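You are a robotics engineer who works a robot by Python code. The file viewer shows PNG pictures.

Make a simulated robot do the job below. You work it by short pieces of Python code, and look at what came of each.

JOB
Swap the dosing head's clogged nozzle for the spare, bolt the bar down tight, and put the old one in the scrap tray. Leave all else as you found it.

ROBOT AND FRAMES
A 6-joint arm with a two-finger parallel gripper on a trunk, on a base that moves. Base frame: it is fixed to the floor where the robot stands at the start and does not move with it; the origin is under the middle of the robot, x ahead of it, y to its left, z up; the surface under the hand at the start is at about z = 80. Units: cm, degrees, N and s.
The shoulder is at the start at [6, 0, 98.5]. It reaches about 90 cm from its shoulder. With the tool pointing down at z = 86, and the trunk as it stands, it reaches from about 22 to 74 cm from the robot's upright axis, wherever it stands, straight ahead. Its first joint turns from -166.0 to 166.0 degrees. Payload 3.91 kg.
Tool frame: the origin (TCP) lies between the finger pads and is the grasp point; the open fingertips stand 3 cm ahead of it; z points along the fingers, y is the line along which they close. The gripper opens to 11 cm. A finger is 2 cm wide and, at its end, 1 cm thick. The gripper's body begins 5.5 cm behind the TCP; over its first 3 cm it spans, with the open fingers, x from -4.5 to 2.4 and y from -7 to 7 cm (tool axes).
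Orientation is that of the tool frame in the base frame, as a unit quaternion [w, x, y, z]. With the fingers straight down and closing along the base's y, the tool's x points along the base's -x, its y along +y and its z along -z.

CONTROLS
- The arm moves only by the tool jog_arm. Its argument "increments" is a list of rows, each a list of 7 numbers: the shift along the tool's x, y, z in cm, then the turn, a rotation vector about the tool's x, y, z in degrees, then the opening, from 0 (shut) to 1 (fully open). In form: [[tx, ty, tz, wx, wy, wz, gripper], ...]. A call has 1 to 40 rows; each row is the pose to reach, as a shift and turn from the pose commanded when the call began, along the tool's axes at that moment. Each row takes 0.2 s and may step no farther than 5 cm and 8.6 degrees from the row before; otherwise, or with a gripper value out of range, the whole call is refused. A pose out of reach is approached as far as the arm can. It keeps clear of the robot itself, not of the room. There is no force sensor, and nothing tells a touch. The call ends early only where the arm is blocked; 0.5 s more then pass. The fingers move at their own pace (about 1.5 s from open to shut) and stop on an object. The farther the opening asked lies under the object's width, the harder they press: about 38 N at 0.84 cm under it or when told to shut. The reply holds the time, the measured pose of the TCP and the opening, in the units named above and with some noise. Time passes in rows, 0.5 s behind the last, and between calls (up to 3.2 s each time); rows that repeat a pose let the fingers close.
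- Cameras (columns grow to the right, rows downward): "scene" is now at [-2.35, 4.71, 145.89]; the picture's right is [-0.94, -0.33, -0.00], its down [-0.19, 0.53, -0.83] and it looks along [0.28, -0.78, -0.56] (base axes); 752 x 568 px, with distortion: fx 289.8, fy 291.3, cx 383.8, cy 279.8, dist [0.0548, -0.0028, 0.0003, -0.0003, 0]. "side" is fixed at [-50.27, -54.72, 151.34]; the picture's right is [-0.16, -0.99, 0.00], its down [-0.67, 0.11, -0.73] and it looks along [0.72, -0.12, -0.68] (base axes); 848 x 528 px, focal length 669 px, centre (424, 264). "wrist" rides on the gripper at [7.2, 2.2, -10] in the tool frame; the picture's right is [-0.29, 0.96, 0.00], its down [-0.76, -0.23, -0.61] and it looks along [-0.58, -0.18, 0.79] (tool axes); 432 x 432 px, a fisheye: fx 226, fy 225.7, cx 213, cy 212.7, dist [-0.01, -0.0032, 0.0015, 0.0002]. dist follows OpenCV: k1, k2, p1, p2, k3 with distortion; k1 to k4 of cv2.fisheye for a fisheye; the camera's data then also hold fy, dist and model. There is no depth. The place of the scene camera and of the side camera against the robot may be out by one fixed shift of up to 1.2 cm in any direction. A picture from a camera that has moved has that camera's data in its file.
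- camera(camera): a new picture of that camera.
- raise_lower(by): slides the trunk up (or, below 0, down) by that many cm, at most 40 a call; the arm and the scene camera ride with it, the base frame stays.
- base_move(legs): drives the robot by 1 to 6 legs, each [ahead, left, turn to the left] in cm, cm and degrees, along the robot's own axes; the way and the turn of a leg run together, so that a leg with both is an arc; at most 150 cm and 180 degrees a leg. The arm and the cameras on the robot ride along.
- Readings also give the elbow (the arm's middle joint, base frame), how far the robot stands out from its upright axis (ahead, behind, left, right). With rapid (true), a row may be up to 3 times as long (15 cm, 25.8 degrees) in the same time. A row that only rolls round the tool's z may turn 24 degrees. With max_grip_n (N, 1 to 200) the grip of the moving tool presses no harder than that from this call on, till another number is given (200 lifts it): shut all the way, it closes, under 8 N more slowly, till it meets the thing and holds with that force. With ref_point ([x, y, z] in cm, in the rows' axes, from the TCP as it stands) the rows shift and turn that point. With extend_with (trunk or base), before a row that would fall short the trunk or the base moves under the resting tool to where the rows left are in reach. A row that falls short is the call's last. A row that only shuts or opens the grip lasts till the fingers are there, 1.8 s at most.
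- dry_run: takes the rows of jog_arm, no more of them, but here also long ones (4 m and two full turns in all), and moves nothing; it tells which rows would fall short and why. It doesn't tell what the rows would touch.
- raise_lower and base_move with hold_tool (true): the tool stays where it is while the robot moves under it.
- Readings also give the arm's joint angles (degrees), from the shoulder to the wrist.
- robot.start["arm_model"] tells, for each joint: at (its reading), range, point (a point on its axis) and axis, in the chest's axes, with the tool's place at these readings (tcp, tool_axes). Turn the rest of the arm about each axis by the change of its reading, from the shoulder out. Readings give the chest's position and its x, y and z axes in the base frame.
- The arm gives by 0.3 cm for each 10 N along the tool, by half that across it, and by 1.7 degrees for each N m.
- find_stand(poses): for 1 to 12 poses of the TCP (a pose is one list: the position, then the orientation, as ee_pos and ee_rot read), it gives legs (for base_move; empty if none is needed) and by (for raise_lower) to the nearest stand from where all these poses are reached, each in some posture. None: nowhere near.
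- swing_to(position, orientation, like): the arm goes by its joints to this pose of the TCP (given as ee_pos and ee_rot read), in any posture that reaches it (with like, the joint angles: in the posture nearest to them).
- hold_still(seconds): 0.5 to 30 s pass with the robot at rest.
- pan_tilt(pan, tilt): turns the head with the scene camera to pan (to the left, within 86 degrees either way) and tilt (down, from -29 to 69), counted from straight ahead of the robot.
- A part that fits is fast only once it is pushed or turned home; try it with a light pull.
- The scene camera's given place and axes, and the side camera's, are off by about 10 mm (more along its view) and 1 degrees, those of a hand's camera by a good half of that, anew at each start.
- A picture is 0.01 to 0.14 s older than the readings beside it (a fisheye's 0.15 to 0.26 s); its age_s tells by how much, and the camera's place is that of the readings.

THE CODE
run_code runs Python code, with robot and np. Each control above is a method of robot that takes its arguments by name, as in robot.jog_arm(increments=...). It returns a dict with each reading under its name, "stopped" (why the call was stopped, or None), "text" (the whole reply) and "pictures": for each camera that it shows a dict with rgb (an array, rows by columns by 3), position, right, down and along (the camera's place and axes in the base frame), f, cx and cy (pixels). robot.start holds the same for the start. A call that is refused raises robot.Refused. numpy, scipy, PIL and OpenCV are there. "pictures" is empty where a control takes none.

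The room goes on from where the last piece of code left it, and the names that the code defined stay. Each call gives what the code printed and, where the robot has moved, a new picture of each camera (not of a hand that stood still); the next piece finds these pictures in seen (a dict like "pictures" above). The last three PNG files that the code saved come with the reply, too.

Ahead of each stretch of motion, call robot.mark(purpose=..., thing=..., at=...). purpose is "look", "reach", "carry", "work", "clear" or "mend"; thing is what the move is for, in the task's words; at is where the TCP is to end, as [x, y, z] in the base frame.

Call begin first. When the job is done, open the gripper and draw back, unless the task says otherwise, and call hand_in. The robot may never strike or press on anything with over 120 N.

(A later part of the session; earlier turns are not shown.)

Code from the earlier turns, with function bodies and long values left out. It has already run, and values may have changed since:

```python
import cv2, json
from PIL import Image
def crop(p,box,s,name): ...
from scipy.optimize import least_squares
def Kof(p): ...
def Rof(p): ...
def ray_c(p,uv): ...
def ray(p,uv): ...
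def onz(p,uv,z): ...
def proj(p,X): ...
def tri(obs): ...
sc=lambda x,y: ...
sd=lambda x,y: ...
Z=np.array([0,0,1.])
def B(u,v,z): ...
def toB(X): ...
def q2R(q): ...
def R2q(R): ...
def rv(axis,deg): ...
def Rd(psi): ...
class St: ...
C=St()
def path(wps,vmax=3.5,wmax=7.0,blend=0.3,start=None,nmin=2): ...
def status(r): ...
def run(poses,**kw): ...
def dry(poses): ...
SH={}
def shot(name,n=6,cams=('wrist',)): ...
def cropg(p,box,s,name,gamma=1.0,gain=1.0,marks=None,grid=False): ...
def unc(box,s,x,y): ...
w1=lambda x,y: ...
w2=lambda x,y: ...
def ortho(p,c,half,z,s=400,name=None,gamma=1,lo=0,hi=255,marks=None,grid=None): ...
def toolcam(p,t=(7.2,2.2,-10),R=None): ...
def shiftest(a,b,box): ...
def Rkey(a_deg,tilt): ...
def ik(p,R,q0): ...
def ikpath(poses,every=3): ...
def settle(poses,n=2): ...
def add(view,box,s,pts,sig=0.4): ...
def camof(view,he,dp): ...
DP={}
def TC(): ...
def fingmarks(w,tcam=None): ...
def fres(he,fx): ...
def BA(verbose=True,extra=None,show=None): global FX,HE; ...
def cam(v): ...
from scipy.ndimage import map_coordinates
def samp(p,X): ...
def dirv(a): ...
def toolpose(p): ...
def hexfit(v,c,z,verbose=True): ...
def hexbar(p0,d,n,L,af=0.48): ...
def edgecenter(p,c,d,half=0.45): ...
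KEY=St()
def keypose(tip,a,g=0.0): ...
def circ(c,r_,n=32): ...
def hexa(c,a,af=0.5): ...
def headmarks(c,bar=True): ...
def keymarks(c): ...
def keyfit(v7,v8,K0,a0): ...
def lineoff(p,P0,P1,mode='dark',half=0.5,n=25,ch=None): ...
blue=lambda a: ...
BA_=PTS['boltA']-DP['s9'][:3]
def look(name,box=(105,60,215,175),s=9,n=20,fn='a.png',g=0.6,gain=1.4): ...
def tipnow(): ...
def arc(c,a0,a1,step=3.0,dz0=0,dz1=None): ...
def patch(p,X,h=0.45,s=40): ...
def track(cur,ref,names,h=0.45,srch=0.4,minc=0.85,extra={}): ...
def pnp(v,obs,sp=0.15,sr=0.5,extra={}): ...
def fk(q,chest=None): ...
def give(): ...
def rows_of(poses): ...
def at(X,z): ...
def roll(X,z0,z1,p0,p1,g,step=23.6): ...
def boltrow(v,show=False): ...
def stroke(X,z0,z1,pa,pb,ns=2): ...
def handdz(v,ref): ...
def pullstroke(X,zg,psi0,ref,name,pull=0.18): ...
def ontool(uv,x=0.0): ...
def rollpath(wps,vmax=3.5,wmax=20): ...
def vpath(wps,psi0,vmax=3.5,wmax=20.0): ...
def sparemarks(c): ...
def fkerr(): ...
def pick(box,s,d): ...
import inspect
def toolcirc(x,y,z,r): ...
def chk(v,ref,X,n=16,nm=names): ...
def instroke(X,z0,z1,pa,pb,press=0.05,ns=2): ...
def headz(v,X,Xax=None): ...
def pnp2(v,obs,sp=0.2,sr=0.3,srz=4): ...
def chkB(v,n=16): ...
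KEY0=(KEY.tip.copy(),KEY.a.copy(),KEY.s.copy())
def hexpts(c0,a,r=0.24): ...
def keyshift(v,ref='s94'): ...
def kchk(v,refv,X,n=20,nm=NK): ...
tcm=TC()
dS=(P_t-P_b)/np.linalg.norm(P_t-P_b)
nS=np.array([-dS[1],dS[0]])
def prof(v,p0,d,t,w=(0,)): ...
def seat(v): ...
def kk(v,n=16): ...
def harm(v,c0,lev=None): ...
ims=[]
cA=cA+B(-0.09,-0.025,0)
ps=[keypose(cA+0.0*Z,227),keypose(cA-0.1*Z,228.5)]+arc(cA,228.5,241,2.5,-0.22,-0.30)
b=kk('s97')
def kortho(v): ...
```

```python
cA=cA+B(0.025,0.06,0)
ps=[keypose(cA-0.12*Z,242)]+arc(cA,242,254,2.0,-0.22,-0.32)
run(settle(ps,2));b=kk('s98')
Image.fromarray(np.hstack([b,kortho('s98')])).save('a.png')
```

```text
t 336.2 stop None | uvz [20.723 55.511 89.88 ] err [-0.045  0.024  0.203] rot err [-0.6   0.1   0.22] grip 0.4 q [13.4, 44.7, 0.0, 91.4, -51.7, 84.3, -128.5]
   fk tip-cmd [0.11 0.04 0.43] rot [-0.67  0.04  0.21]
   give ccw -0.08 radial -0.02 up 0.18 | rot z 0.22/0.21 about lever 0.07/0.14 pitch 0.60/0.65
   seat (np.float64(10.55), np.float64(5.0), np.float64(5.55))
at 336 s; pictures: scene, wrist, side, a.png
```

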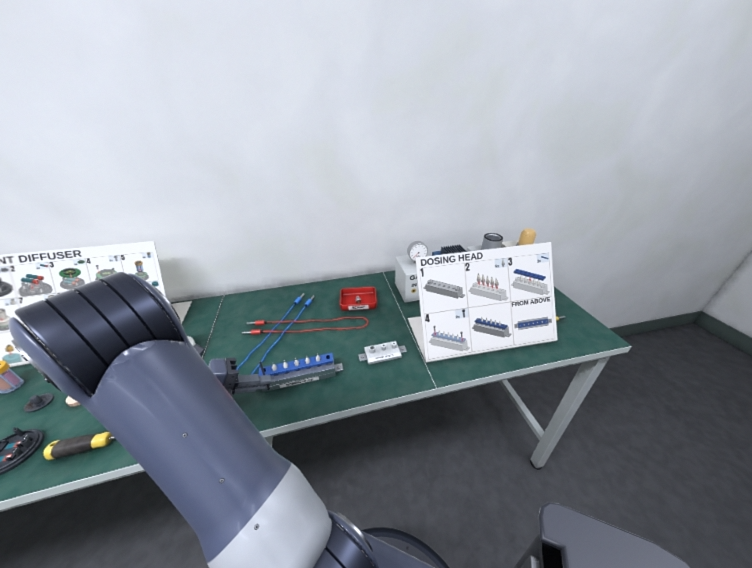

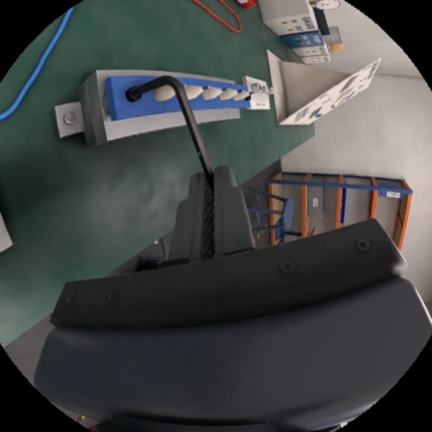

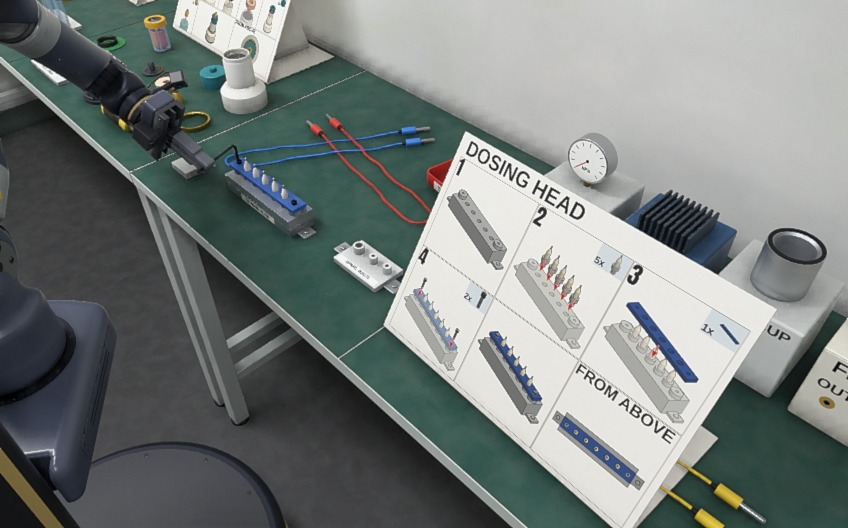

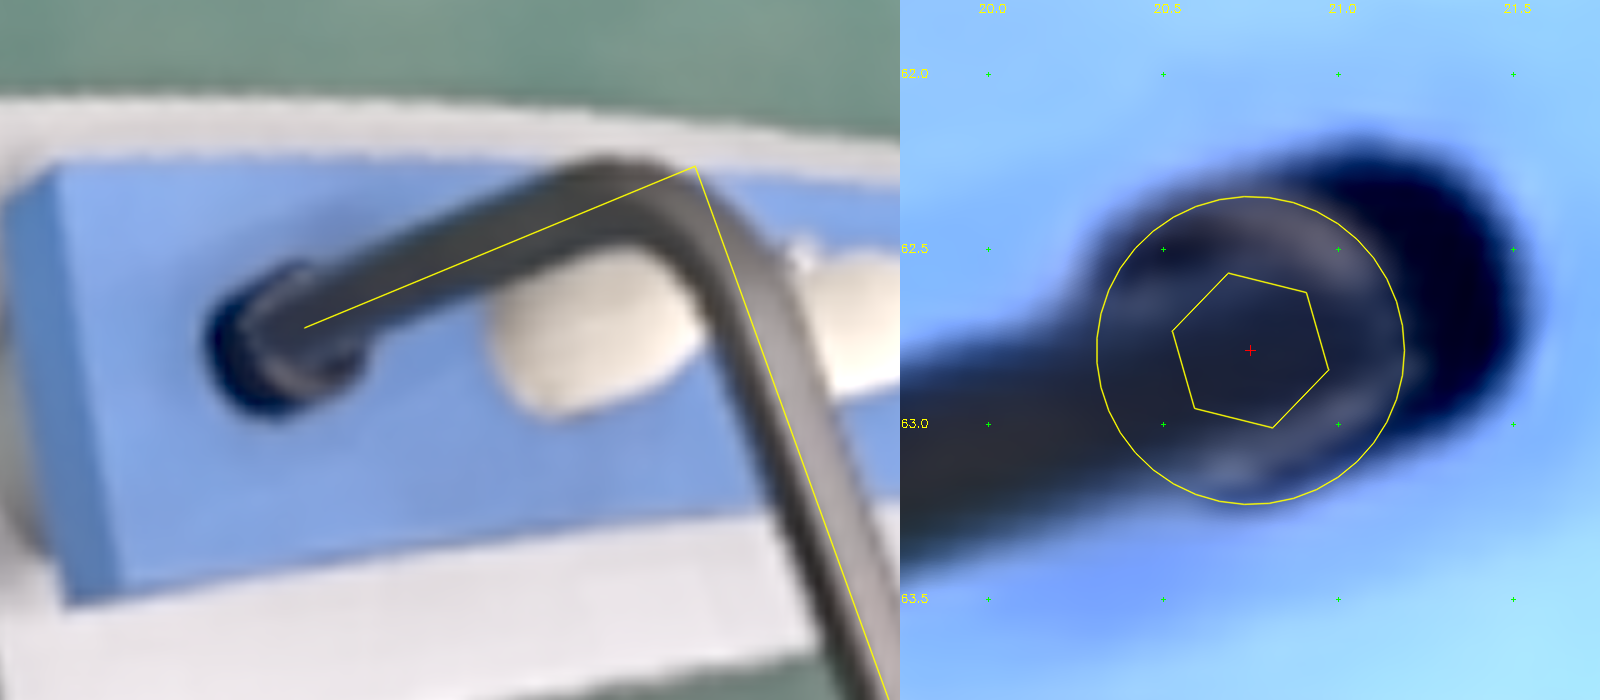

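```python
am=robot.start['arm_model'];print([j['range'] for j in am['joints']] if 'joints' in am else am)
ps=arc(cA,254,320,6,-0.3);Q=ikpath(ps,1)
r=robot.dry_run(increments=rows_of(ps));print(r['text'][:1500])
for v in ('s9','s18','s94'): print(v,seat(v))
```

```text
{'at': [87.81, 40.85, 0.0, 61.78, 0.0, 77.37, -87.8], 'range': [[-164.0, 164.0], [-84.0, 118.0], [0.0, 0.0], [2.0, 152.0], [-164.0, 164.0], [-115.0, 115.0], [-172.0, 172.0]], 'point': [[6.02, 0.07, -16.55], [6.02, 0.08, 0.01], [6.3, -7.05, 8.28], [6.86, -21.41, 29.53], [7.23, -31.25, 24.26], [8.08, -53.53, 19.29], [8.08, -53.54, 12.29]], 'axis': [[-0.0002, -0.0008, -1.0], [0.9993, 0.0383, -0.0003], [0.0, 0.0, 0.0], [0.9993, 0.0383, -0.0003], [0.0373, -0.9753, -0.2177], [0.9993, 0.0383, -0.0003], [-0.0003, -0.001, -1.0]], 'slides': [False, False, False, False, False, False, False], 'tcp': [8.08, -53.55, -1.21], 'tool_axes': [[-1.0, 0.0, 0.0003], [0.0, 1.0, -0.001], [-0.0003, -0.001, -1.0]]}
0 [21.5 55.5 89.7] [  14.   47.   87.  -47.   89. -128.] 0.0
1 [22.3 55.7 89.7] [  15.   50.   82.  -44.   93. -127.] 0.0
2 [23.  55.9 89.7] [  16.   52.   77.  -40.   98. -126.] 0.0
3 [23.7 56.1 89.7] [  17.   54.   72.  -37.  102. -125.] 0.0
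4 [24.4 56.5 89.7] [  18.   56.   67.  -34.  107. -123.] 0.0
5 [25.1 56.9 89.7] [  19.   59.   62.  -31.  111. -121.] 0.0
6 [25.6 57.4 89.7] [  20.   61.   58.  -27.  115. -118.] 0.0
7 [26.2 57.9 89.7] [  22.   63.   53.  -24.  119. -115.] 0.0
8 [26.7 58.5 89.7] [  23.   66.   48.  -20.  123. -112.] 0.0
9 [27.1 59.2 89.7] [  25.   68.   43.  -17.  127. -108.] 0.0
10 [27.4 59.8 89.7] [  27.   70.   39.  -12.  130. -104.] 0.0
min [  14.   47.   39.  -47.   89. -128.] max [  27.   70.   87.  -12.  130. -104.] maxstep [2. 2. 5. 4. 5. 4.]
would fall short: row 8, 9, 10, 11 (row 8: joint 5 at its end (1 is at the shoulder); short by 0.8 cm and 6.0 degrees; no clear posture reaches the last pose from here; it does with the base 10.0 cm ahead and 0.0 to the left; it does with the tool turned by [-4.0, -14.0, 0.0] degrees about the base axes; with extend_with the robot looks for a place from which the rows are in reach)
s9 (np.float64(11.3), np.float64(5.65), np.float64(5.65))
s18 (np.float64(16.35), np.float64(5.55), np.float64(10.8))
s94 (np.float64(10.6), np.float64(5.45), np.float64(5.15))
at 336 s; pictures: scene, wrist, side
```

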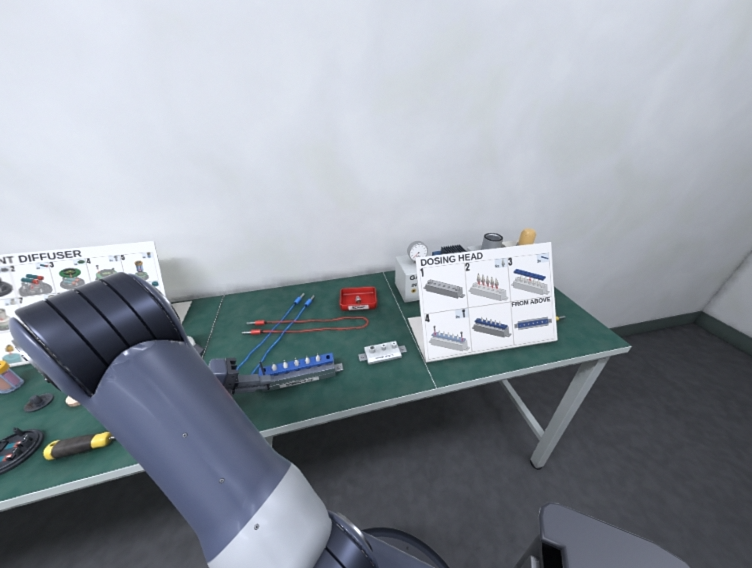

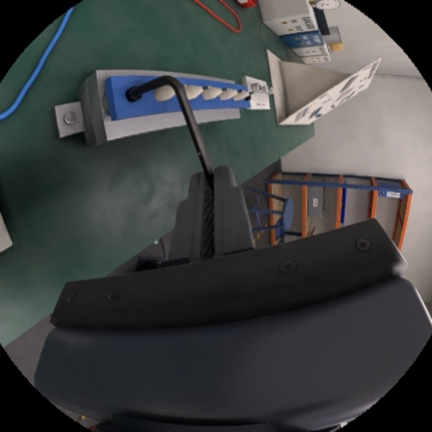

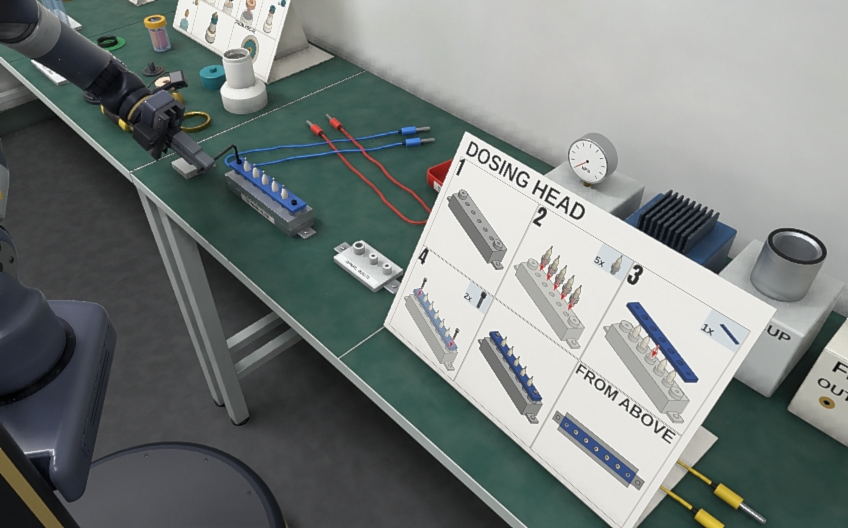

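```python
from scipy.spatial import ConvexHull
from scipy.ndimage import gaussian_filter
def headfit(v,show=False,gap=0.0):
    tipT=KEY.tip if int(''.join(ch for ch in v if ch.isdigit()))>90 else KEY0[0]
    sT=KEY.s;aT=KEY.a;tT=np.cross(sT,aT);tT=tT*np.sign(tT@(np.array([7.05,2.2,-10])-tipT))   # tT: level, toward the camera
    im=SH[v]['f32'];x0,y0,x1,y1=116,78,152,110;S=6
    Bc=im[y0:y1,x0:x1,2]
    th=np.linspace(0,2*np.pi,48,endpoint=False)
    def cyl(c,r,h,rb=None):
        ring=np.cos(th)[:,None]*aT+np.sin(th)[:,None]*tT
        q=proj(tcm,np.r_[c+r*ring,c+r*ring+h*sT]);return q[ConvexHull(q).vertices]
    yy,xx=np.mgrid[y0:y1,x0:x1];PX=np.c_[xx.ravel(),yy.ravel()].astype(float)
    def sd(poly):
        e=np.roll(poly,-1,0)-poly;n=np.c_[e[:,1],-e[:,0]];n/=np.linalg.norm(n,axis=1)[:,None]+1e-12
        return ((PX[:,None,:]-poly[None])*n[None]).sum(2).max(1)
    from scipy.special import erf
    def model(x):
        c=tipT+gap*sT+x[0]*aT+x[1]*tT
        d1=sd(cyl(c,x[2],x[3]))
        kq=proj(tcm,np.r_[hexbar(tipT+x[4]*aT-3*sT,sT,np.cross(sT,aT),3.0)[0],hexbar(tipT+x[4]*aT-3*sT,sT,np.cross(sT,aT),0.0)[0]]);d2=sd(kq[ConvexHull(kq).vertices])-x[5]
        m=np.maximum(0.5-0.5*erf(d1/x[6]),0.5-0.5*erf(d2/x[6]));return m,d1,d2
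    x=np.array([0,0,0.44,0.5,0,0,1.0])
    for it in range(3):
        m,d1,d2=model(x);dd=np.minimum(d1,d2);w=(np.abs(dd)<2.2)&(PX[:,0]<147)
        def f(x):
            m=model(x)[0][w];A=np.c_[(1-m),(1-m)*(PX[w,0]-134)/10,(1-m)*(PX[w,1]-94)/10,m,m*(d2[w]<d1[w])];y=Bc.ravel()[w]
            co=np.linalg.lstsq(A,y,rcond=None)[0];return np.r_[A@co-y,(x[3]-0.5)*1500]
        s=least_squares(f,x,x_scale=[.1,.1,.05,.05,.1,.5,.5],diff_step=None);x=s.x
    lv=seat(v)[1]
    print(v,'head-tip: toward hand %.3f toward cam %.3f | r %.3f h %.2f key radial %.3f -> radial off %.3f rms %.1f lev %.2f'%(x[0],x[1],x[2],x[3],x[4],x[0]-x[4],np.sqrt((s.fun**2).mean()),lv));return x
for v in ['s10','s11','s12','s13','s14','s15','s16','s19','s21','s23','s95','s96','s97','s98']: headfit(v)
```

```text
s10 head-tip: toward hand -0.009 toward cam -0.023 | r 0.475 h 0.51 key radial -0.026 -> radial off 0.017 rms 5.7 lev 5.35
s11 head-tip: toward hand -0.019 toward cam -0.069 | r 0.475 h 0.51 key radial -0.027 -> radial off 0.009 rms 6.0 lev 5.05
s12 head-tip: toward hand -0.009 toward cam -0.173 | r 0.477 h 0.51 key radial -0.021 -> radial off 0.011 rms 5.6 lev 5.35
s13 head-tip: toward hand -0.014 toward cam -0.187 | r 0.477 h 0.51 key radial -0.023 -> radial off 0.009 rms 5.8 lev 5.05
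s14 head-tip: toward hand -0.032 toward cam -0.265 | r 0.478 h 0.51 key radial -0.032 -> radial off 0.000 rms 5.2 lev 4.55
s15 head-tip: toward hand -0.017 toward cam -0.210 | r 0.476 h 0.51 key radial -0.012 -> radial off -0.005 rms 7.5 lev 8.20
s16 head-tip: toward hand -0.014 toward cam -0.276 | r 0.481 h 0.51 key radial -0.020 -> radial off 0.006 rms 7.0 lev 5.00
s19 head-tip: toward hand -0.006 toward cam -0.265 | r 0.477 h 0.51 key radial -0.020 -> radial off 0.014 rms 5.7 lev 5.00
s21 head-tip: toward hand -0.013 toward cam -0.280 | r 0.481 h 0.51 key radial -0.016 -> radial off 0.003 rms 4.9 lev 4.90
s23 head-tip: toward hand 0.013 toward cam -0.250 | r 0.481 h 0.50 key radial 0.002 -> radial off 0.011 rms 7.5 lev 5.35
s95 head-tip: toward hand -0.015 toward cam -0.062 | r 0.465 h 0.51 key radial -0.029 -> radial off 0.014 rms 8.2 lev 4.55
s96 head-tip: toward hand 0.051 toward cam -0.074 | r 0.467 h 0.51 key radial -0.031 -> radial off 0.082 rms 8.0 lev 5.90
s97 head-tip: toward hand -0.089 toward cam -0.068 | r 0.472 h 0.51 key radial -0.042 -> radial off -0.047 rms 5.6 lev 5.00
s98 head-tip: toward hand 0.037 toward cam -0.040 | r 0.471 h 0.50 key radial -0.047 -> radial off 0.084 rms 5.8 lev 5.00
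at 336 s; pictures: none, as the robot has not moved
```

```python
c0=BA_+B(-0.015,0.025,0);cA=c0+B(-0.075,-0.03,0)
def feel(c,a0,a1,dz0=-0.22,dz1=-0.32,step=1.6,amp=0.025):
    n=int(np.ceil(abs(a1-a0)/step));out=[]
    for k in range(1,n+1):
        a=a0+(a1-a0)*k/n;r=amp*np.sin(k*np.pi/2.5)*(k<n-1)
        out.append(keypose(c+(dz0+(dz1-dz0)*min(1,2*k/n))*Z+r*dirv(a),a))
    return out
run(settle([keypose(cA-0.08*Z,254),keypose(cA-0.2*Z,254)]+feel(cA,254,267),2));b=kk('s99');headfit('s99')
Image.fromarray(np.hstack([b,kortho('s99')])).save('a.png')
```

```text
t 338.9 stop None | uvz [22.426 55.54  89.89 ] err [ 0.025 -0.073  0.213] rot err [-0.36 -0.39  0.02] grip 0.4 q [14.6, 49.8, 0.0, 81.0, -43.5, 94.7, -126.7]
   fk tip-cmd [0.03 0.   0.39] rot [-0.44 -0.49 -0.08]
   give ccw -0.08 radial 0.03 up 0.16 | rot z 0.02/-0.08 about lever 0.40/0.51 pitch 0.34/0.42
   seat (np.float64(10.5), np.float64(5.05), np.float64(5.45))
s99 head-tip: toward hand -0.067 toward cam -0.050 | r 0.475 h 0.51 key radial -0.047 -> radial off -0.019 rms 5.8 lev 5.05
at 339 s; pictures: scene, wrist, side, a.png
```

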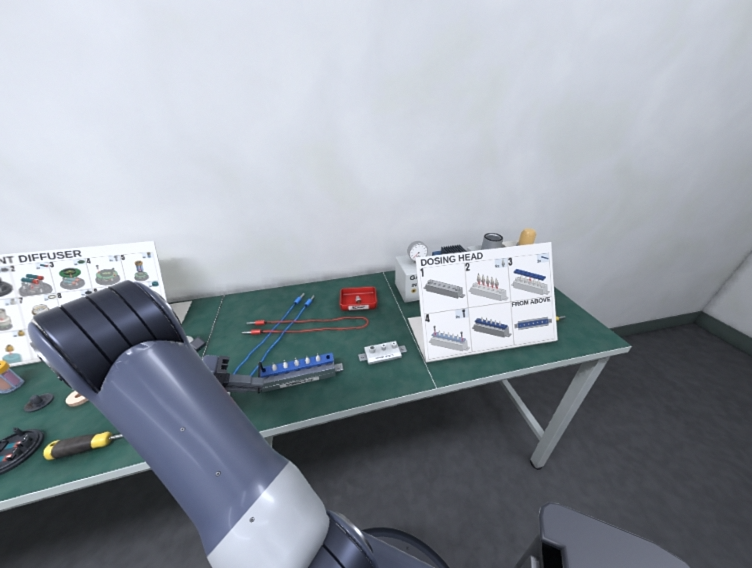

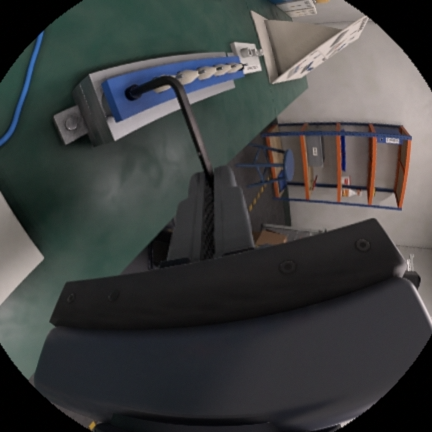

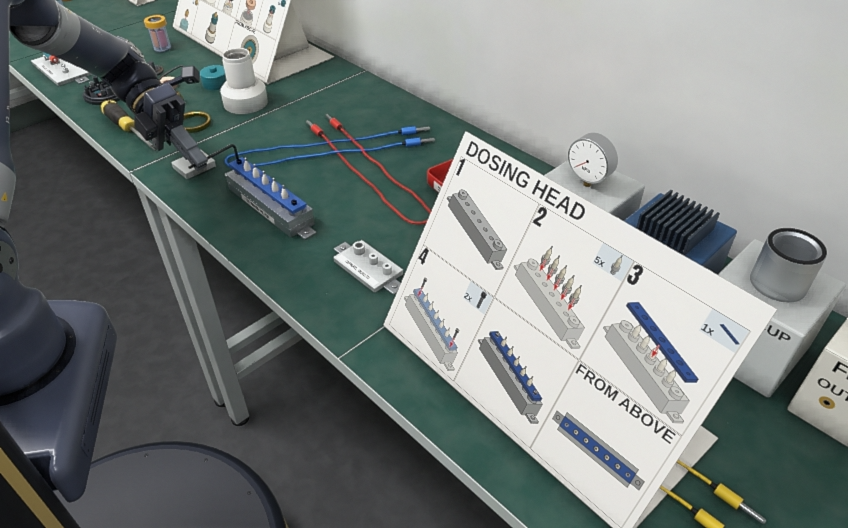

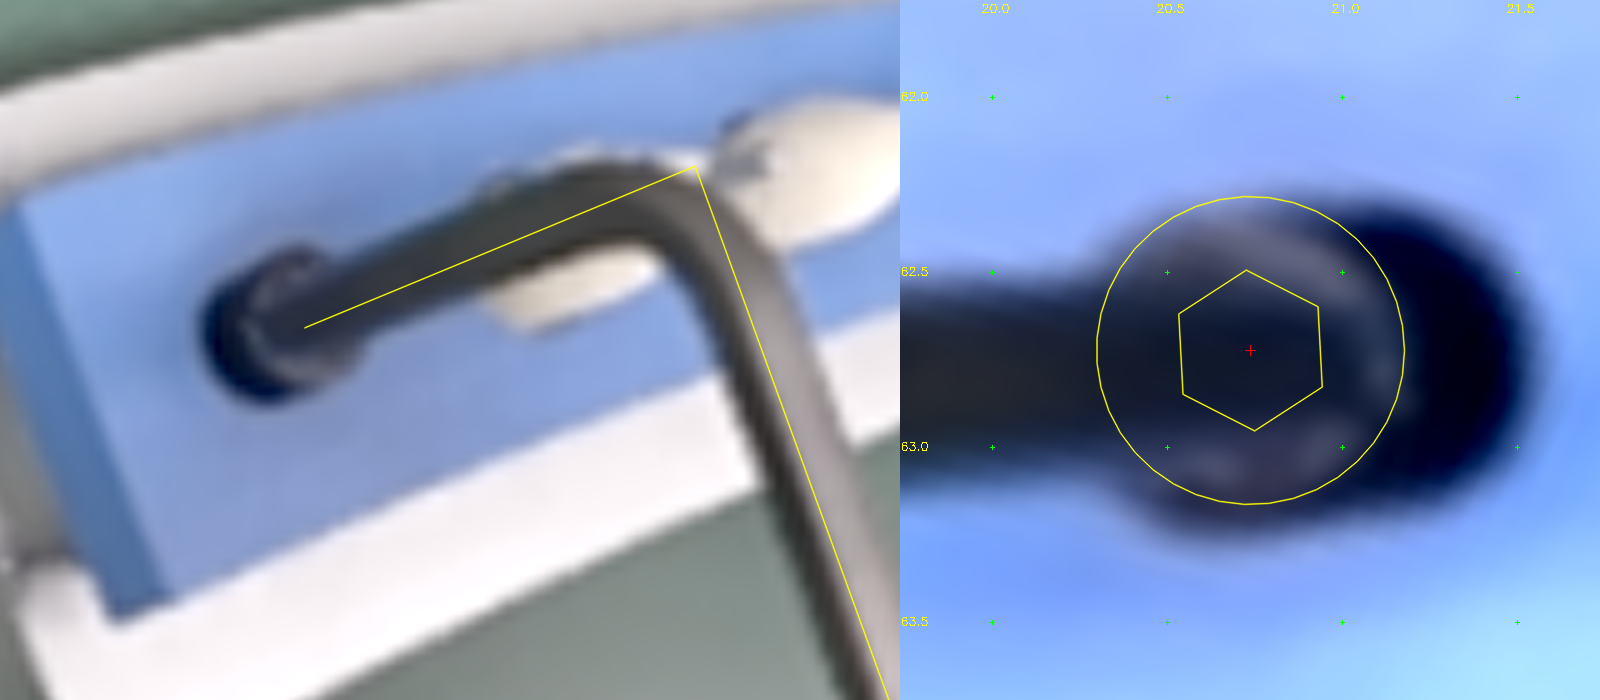

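```python
ims=[]
for v in ('s9','s10','s11','s12','s19','s94','s95','s97','s98','s99'):
    b=cropg(SH[v],(120,82,144,106),16,None,0.8,2.6);cv2.putText(b,v,(5,20),0,0.7,(255,0,0),2);ims.append(b)
Image.fromarray(np.vstack([np.hstack(ims[:5]),np.hstack(ims[5:])])).save('a.png')
ims=[]
for v in ('s8','s17','s24','s25','s93'):
    b=cropg(SH[v],(124,80,148,104),16,None,0.8,1.6,marks=keymarks(None)[:1]);cv2.putText(b,v,(5,20),0,0.7,(255,0,0),2);ims.append(b)
Image.fromarray(np.hstack(ims)).save('b.png')
```

```text
at 339 s; pictures: a.png, b.png
```

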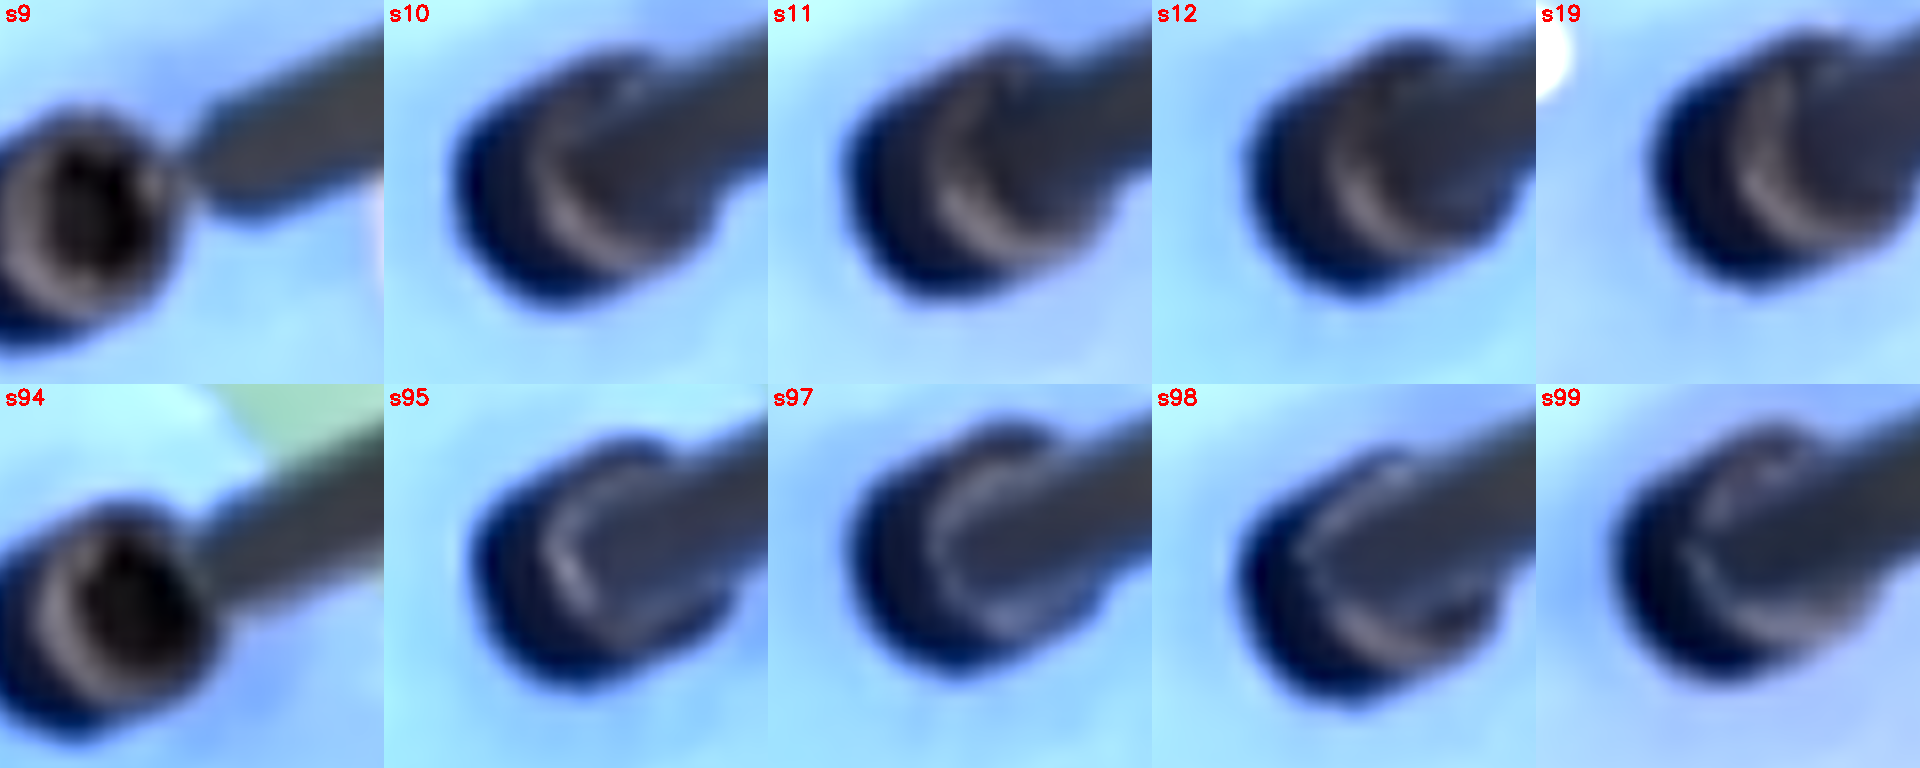

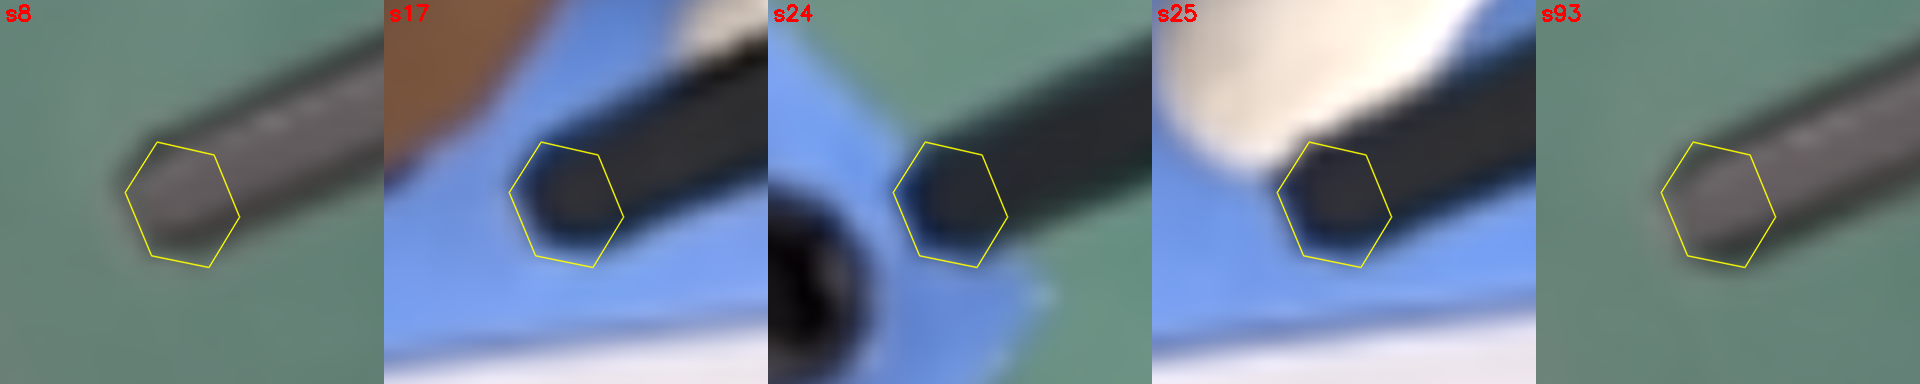

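```python
cA=cA+B(-0.115,0.01,0)
robot.mark(purpose="mend",thing="hex key",at=keypose(cA-0.3*Z,255)[0].round(2).tolist())
run(settle([keypose(cA+B(0.06,0,0.08),267),keypose(cA+0.1*Z,266),keypose(cA-0.05*Z,265),keypose(cA-0.2*Z,264)]+arc(cA,264,255,1.8,-0.25,-0.32),2));b=kk('s100');headfit('s100')
def zoom(vs):
    ims=[]
    for v in vs:
        b=cropg(SH[v],(120,82,144,106),16,None,0.8,2.6);cv2.putText(b,v,(5,20),0,0.7,(255,0,0),2);ims.append(b)
    Image.fromarray(np.hstack(ims)).save('a.png')
zoom(['s99','s100','s10','s19'])
```

```text
t 341.2 stop None | uvz [20.8   55.575 89.82 ] err [0.029 0.142 0.143] rot err [-0.72 -0.11 -0.17] grip 0.4 q [13.5, 45.2, 0.0, 90.5, -50.9, 85.3, -128.2]
   fk tip-cmd [0.15 0.08 0.41] rot [-0.75 -0.06 -0.16]
   give ccw -0.16 radial -0.07 up 0.16 | rot z -0.17/-0.16 about lever 0.29/0.25 pitch 0.66/0.71
   seat (np.float64(11.5), np.float64(5.05), np.float64(6.45))
s100 head-tip: toward hand 0.030 toward cam 0.026 | r 0.475 h 0.51 key radial -0.057 -> radial off 0.087 rms 6.3 lev 5.05
at 341 s; pictures: scene, wrist, side, a.png
```

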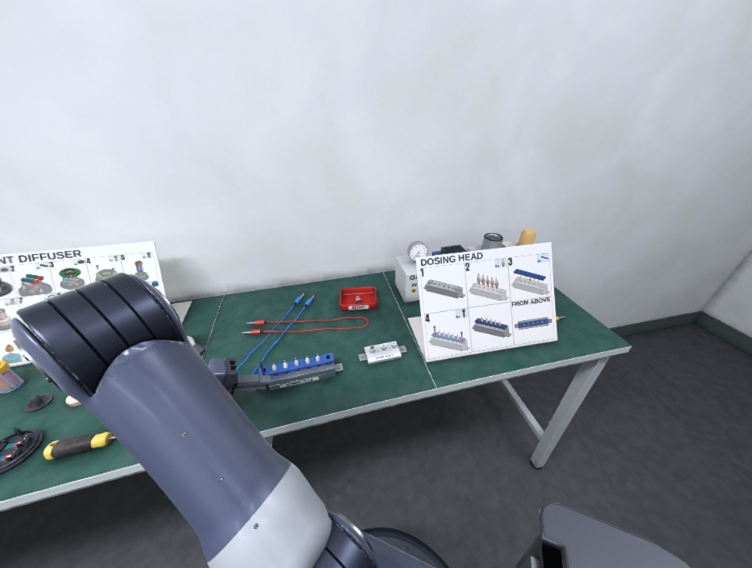

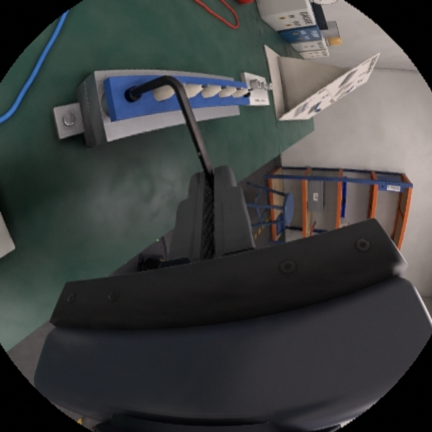

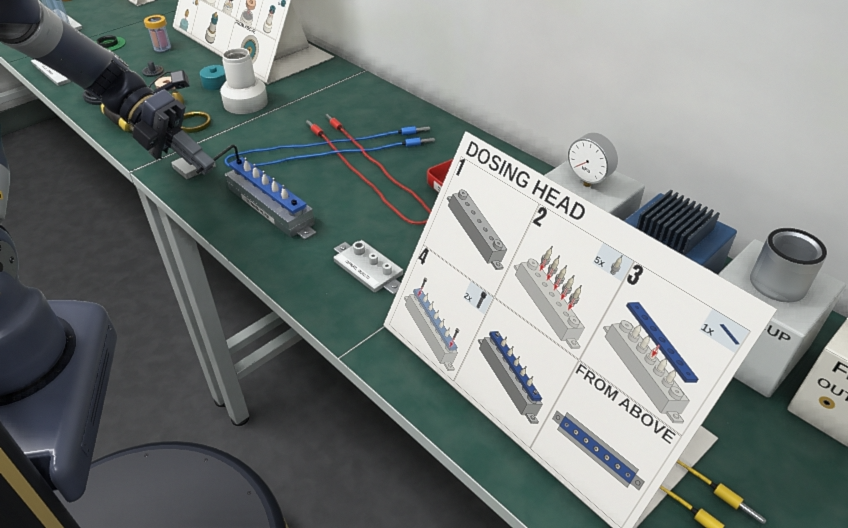

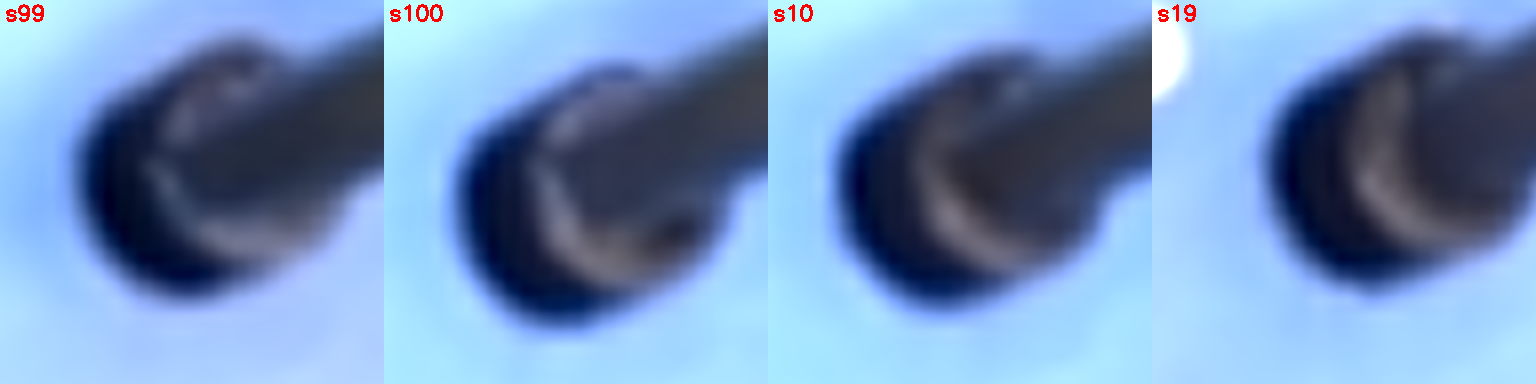

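```python
src=inspect.getsource(headfit).replace("x0,y0,x1,y1=116,78,152,110","x0,y0,x1,y1=104,78,152,116").replace("def headfit","def headfit2").replace("lv=seat(v)[1]","lv=0;headfit2.c=tipT+gap*sT+x[0]*aT+x[1]*tT;headfit2.tT=tT;headfit2.tip=tipT")
exec(src)
ims=[]
for v,gap in (('s9',0.95),('s18',0.62),('s24',1.25),('s94',0.8),('s100',0)):
    x=headfit2(v,gap=gap);c_=headfit2.c;th=np.linspace(0,6.283,41);ring=np.cos(th)[:,None]*KEY.a+np.sin(th)[:,None]*headfit2.tT
    q=proj(tcm,c_)[0];x0=int(q[0])-13;y0=int(q[1])-11
    mk=[q,proj(tcm,c_+0.3*ring),proj(tcm,c_+x[2]*ring),proj(tcm,hexbar(headfit2.tip+x[4]*KEY.a-3*KEY.s,KEY.s,np.cross(KEY.s,KEY.a),3.0)[0])]
    b=cropg(SH[v],(x0,y0,x0+24,y0+24),16,None,0.8,2.6,marks=mk);cv2.putText(b,v,(5,20),0,0.7,(255,0,0),2);ims.append(b)
Image.fromarray(np.hstack(ims)).save('a.png')
```

```text
s9 head-tip: toward hand -0.089 toward cam -0.012 | r 0.470 h 0.53 key radial -0.010 -> radial off -0.079 rms 9.3 lev 0.00
s18 head-tip: toward hand -0.029 toward cam 0.107 | r 0.480 h 0.52 key radial 0.006 -> radial off -0.035 rms 10.3 lev 0.00
s24 head-tip: toward hand 0.059 toward cam -0.041 | r 0.471 h 0.51 key radial 0.006 -> radial off 0.052 rms 10.5 lev 0.00
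s94 head-tip: toward hand -0.017 toward cam -0.045 | r 0.462 h 0.52 key radial -0.014 -> radial off -0.002 rms 10.8 lev 0.00
s100 head-tip: toward hand 0.030 toward cam 0.026 | r 0.475 h 0.51 key radial -0.057 -> radial off 0.087 rms 6.3 lev 0.00
at 341 s; pictures: a.png
```

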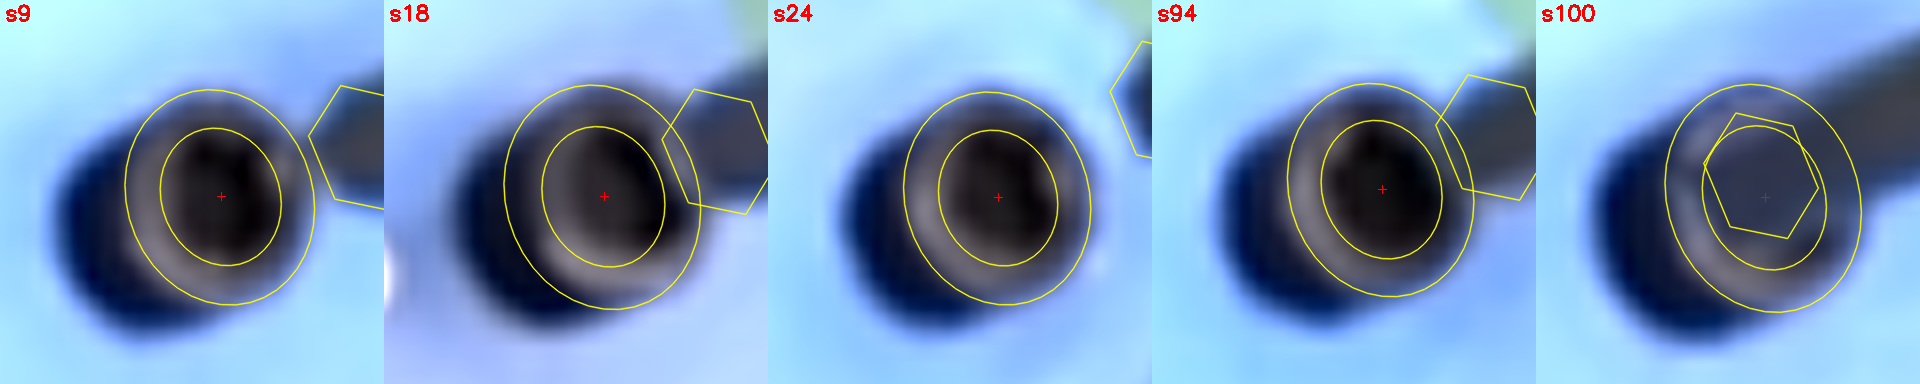

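```python
cA=cA+0.065*dirv(255)
run(settle([keypose(cA-0.12*Z,254.5)]+feel(cA,254.5,243,-0.2,-0.32,1.6,0.03),2));b=kk('s101');headfit('s101');zoom(['s100','s101','s10','s19'])
```

```text
t 343.5 stop None | uvz [19.224 55.609 89.83 ] err [-0.009  0.109  0.153] rot err [-0.59  0.1  -0.15] grip 0.4 q [13.4, 40.8, 0.0, 99.8, -59.5, 76.0, -128.8]
   fk tip-cmd [0.06 0.02 0.37] rot [-0.58  0.16 -0.27]
   give ccw -0.08 radial -0.00 up 0.13 | rot z -0.15/-0.27 about lever 0.18/0.12 pitch 0.57/0.59
   seat (np.float64(11.15), np.float64(5.0), np.float64(6.15))
s101 head-tip: toward hand -0.138 toward cam 0.008 | r 0.471 h 0.51 key radial -0.063 -> radial off -0.075 rms 7.1 lev 5.00
at 344 s; pictures: scene, wrist, side, a.png
```

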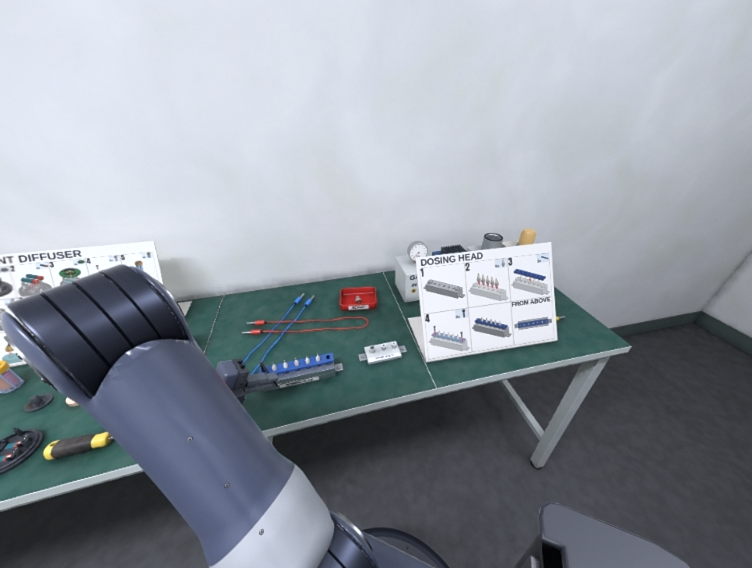

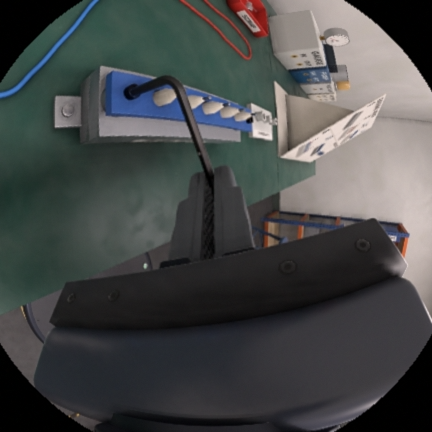

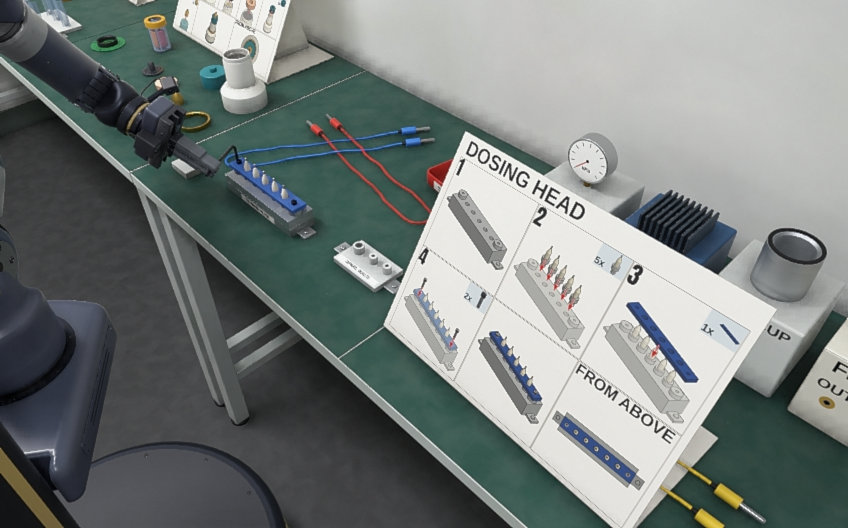

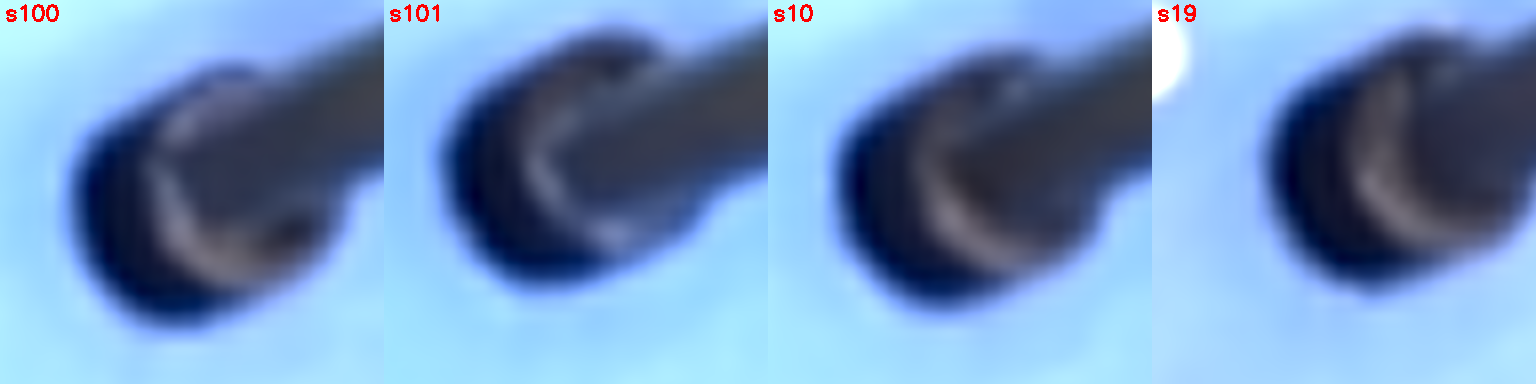

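```python
def plot(series,name,xr,yr,W=1500,H=600):
    im=np.full((H,W,3),255,np.uint8);cols=[(0,0,0),(255,0,0),(0,160,0),(0,0,255),(200,0,200),(0,180,180),(230,140,0),(120,120,120),(120,60,0)]
    for x in np.arange(np.ceil(xr[0]),xr[1]): X=int((x-xr[0])/(xr[1]-xr[0])*W);cv2.line(im,(X,0),(X,H),(220,220,220));cv2.putText(im,'%d'%x,(X,H-5),0,0.5,(0,0,0),1)
    for k,(n,x,y) in enumerate(series):
        P=np.c_[(x-xr[0])/(xr[1]-xr[0])*W,H-(y-yr[0])/(yr[1]-yr[0])*H];cv2.polylines(im,[np.round(P).astype(np.int32)],False,cols[k%9],2,cv2.LINE_AA);cv2.putText(im,n,(W-120,20+22*k),0,0.7,cols[k%9],2)
    Image.fromarray(im).save(name)
import io,contextlib
S=[]
for v,gap in (('s9',0.95),('s94',0.8),('s10',0),('s19',0),('s95',0),('s99',0),('s100',0),('s101',0)):
    with contextlib.redirect_stdout(io.StringIO()): x=headfit2(v,gap=gap)
    q=proj(tcm,headfit2.c)[0];t=np.arange(-8,16,0.1)
    g=SH[v]['f32'];pr=lambda ch:np.mean([map_coordinates(g[...,ch],[(q+k*nS)[1]+t*dS[1],(q+k*nS)[0]+t*dS[0]],order=3) for k in (-1,0,1)],0)
    b=pr(2);lo=b[(t>5)&(t<10)].min();hi=b[-5:].mean();f=t[np.where(b<(lo+hi)/2)[0].max()]
    S.append((v,f-t,pr(0)));print(v,round(f,2))
plot(S,'a.png',(0,18),(0,70))
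```

```text
s9 10.9
s94 10.7
s10 11.3
s19 11.1
s95 10.9
s99 11.1
s100 11.2
s101 11.2
at 344 s; pictures: a.png
```

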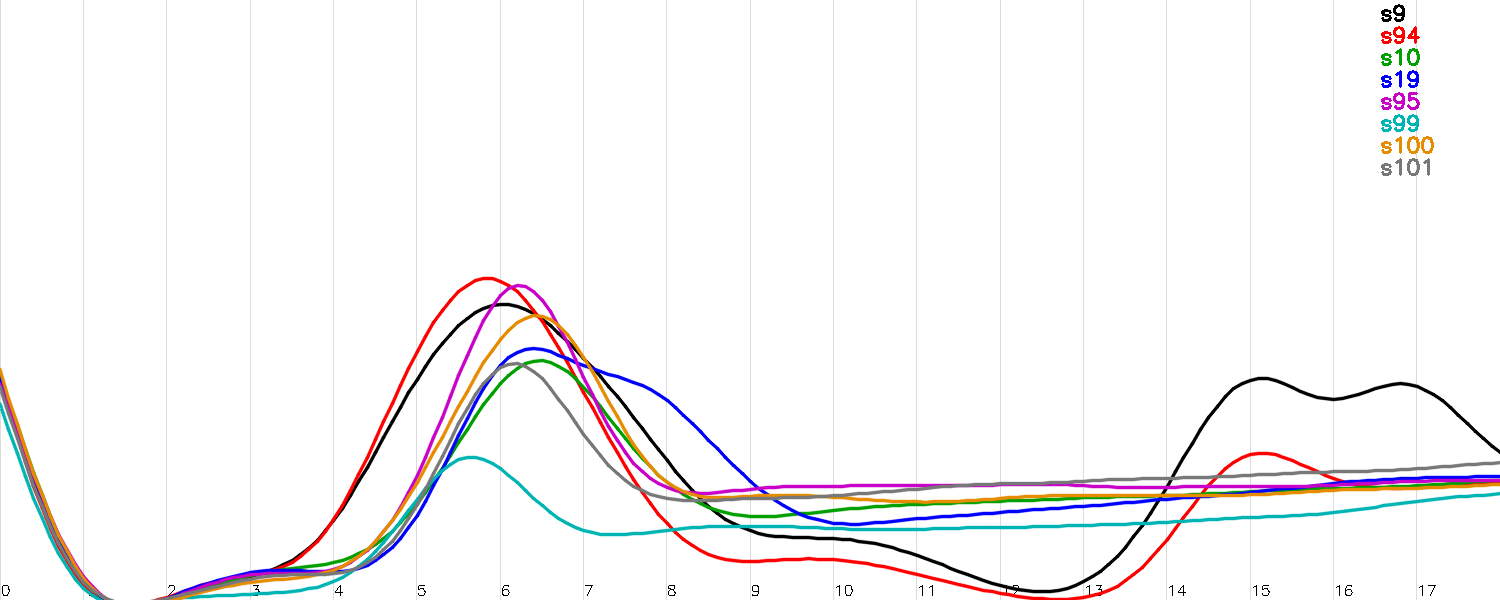

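```python
tT=np.cross(KEY.s,KEY.a);tT=tT*np.sign(tT@(np.array([7.05,2.2,-10])-KEY.tip))
TIP1=KEY.tip.copy()
dl=np.array([0.046,0,-0.197])+0.08*tT
w=C.R@dl;tw=C.R@tT
cN=cA+w-0.125*tw-0.035*dirv(243);print(toB(w),toB(cN-BA_));cN[2]=BA_[2]
KEY.tip=TIP1+dl
def edge(v):
    tipS=KEY.tip.copy();KEY.tip=TIP1
    try:
        with contextlib.redirect_stdout(io.StringIO()): x=headfit2(v,gap=0)
    finally: KEY.tip=tipS
    q=proj(tcm,headfit2.c)[0];t=np.arange(-8,16,0.1);g=SH[v]['f32']
    pr=lambda ch:np.mean([map_coordinates(g[...,ch],[(q+k*nS)[1]+t*dS[1],(q+k*nS)[0]+t*dS[0]],order=3) for k in (-1,0,1)],0)
    b=pr(2);lo=b[(t>5)&(t<10)].min();hi=b[-5:].mean();f=t[np.where(b<(lo+hi)/2)[0].max()]
    s=(f-t)[::-1];r=pr(0)[::-1];m=(s>4.5)&(s<9);pk=r[m].max();base=np.median(r[(s>10)&(s<13)]);e=s[(s<10.5)&(r>(pk+base)/2)&(s>4.5)].max()
    print('   %s radial off %.3f toward cam %.3f key radial %.3f | ring edge %.1f (8.3 centred) lev %.2f'%(v,x[0]-x[4],x[1],x[4],e,seat(v)[1]))
for v in ('s10','s12','s14','s16','s19','s21','s101'): edge(v)
ps=[keypose(cN+0.06*tw+0.05*Z,243),keypose(cN+0.08*Z,242.5),keypose(cN-0.05*Z,241.5)]+feel(cN,241.5,232,-0.12,-0.2,1.6,0.03)
print(toB(ps[0][0]-C.p))
run(settle(ps,2));b=kk('s102');edge('s102');zoom(['s101','s102','s10','s19'])
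```

```text
[ 0.244 -0.072  0.098] [-0.073 -0.042  0.098]
   s10 radial off 0.017 toward cam -0.023 key radial -0.026 | ring edge 7.4 (8.3 centred) lev 3.75
   s12 radial off 0.011 toward cam -0.173 key radial -0.021 | ring edge 7.7 (8.3 centred) lev 3.75
   s14 radial off 0.000 toward cam -0.265 key radial -0.032 | ring edge 7.1 (8.3 centred) lev 2.95
   s16 radial off 0.006 toward cam -0.276 key radial -0.020 | ring edge 7.7 (8.3 centred) lev 3.40
   s19 radial off 0.014 toward cam -0.265 key radial -0.020 | ring edge 8.4 (8.3 centred) lev 3.40
   s21 radial off 0.003 toward cam -0.280 key radial -0.016 | ring edge 8.2 (8.3 centred) lev 3.20
   s101 radial off -0.075 toward cam 0.008 key radial -0.063 | ring edge 6.9 (8.3 centred) lev 3.35
[-0.042  0.061  0.272]
t 345.8 stop None | uvz [17.786 56.076 89.86 ] err [-0.026  0.05   0.161] rot err [-0.58  0.17  0.07] grip 0.4 q [14.7, 37.2, 0.0, 107.6, -69.7, 67.5, -128.3]
   fk tip-cmd [0.04 0.   0.36] rot [-0.55  0.11 -0.07]
   give ccw -0.06 radial 0.01 up 0.13 | rot z 0.07/-0.07 about lever 0.22/0.25 pitch 0.57/0.50
   seat (np.float64(12.2), np.float64(3.5), np.float64(8.7))
   s102 radial off -0.050 toward cam 0.099 key radial -0.064 | ring edge 7.4 (8.3 centred) lev 3.50
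at 346 s; pictures: scene, wrist, side, a.png
```

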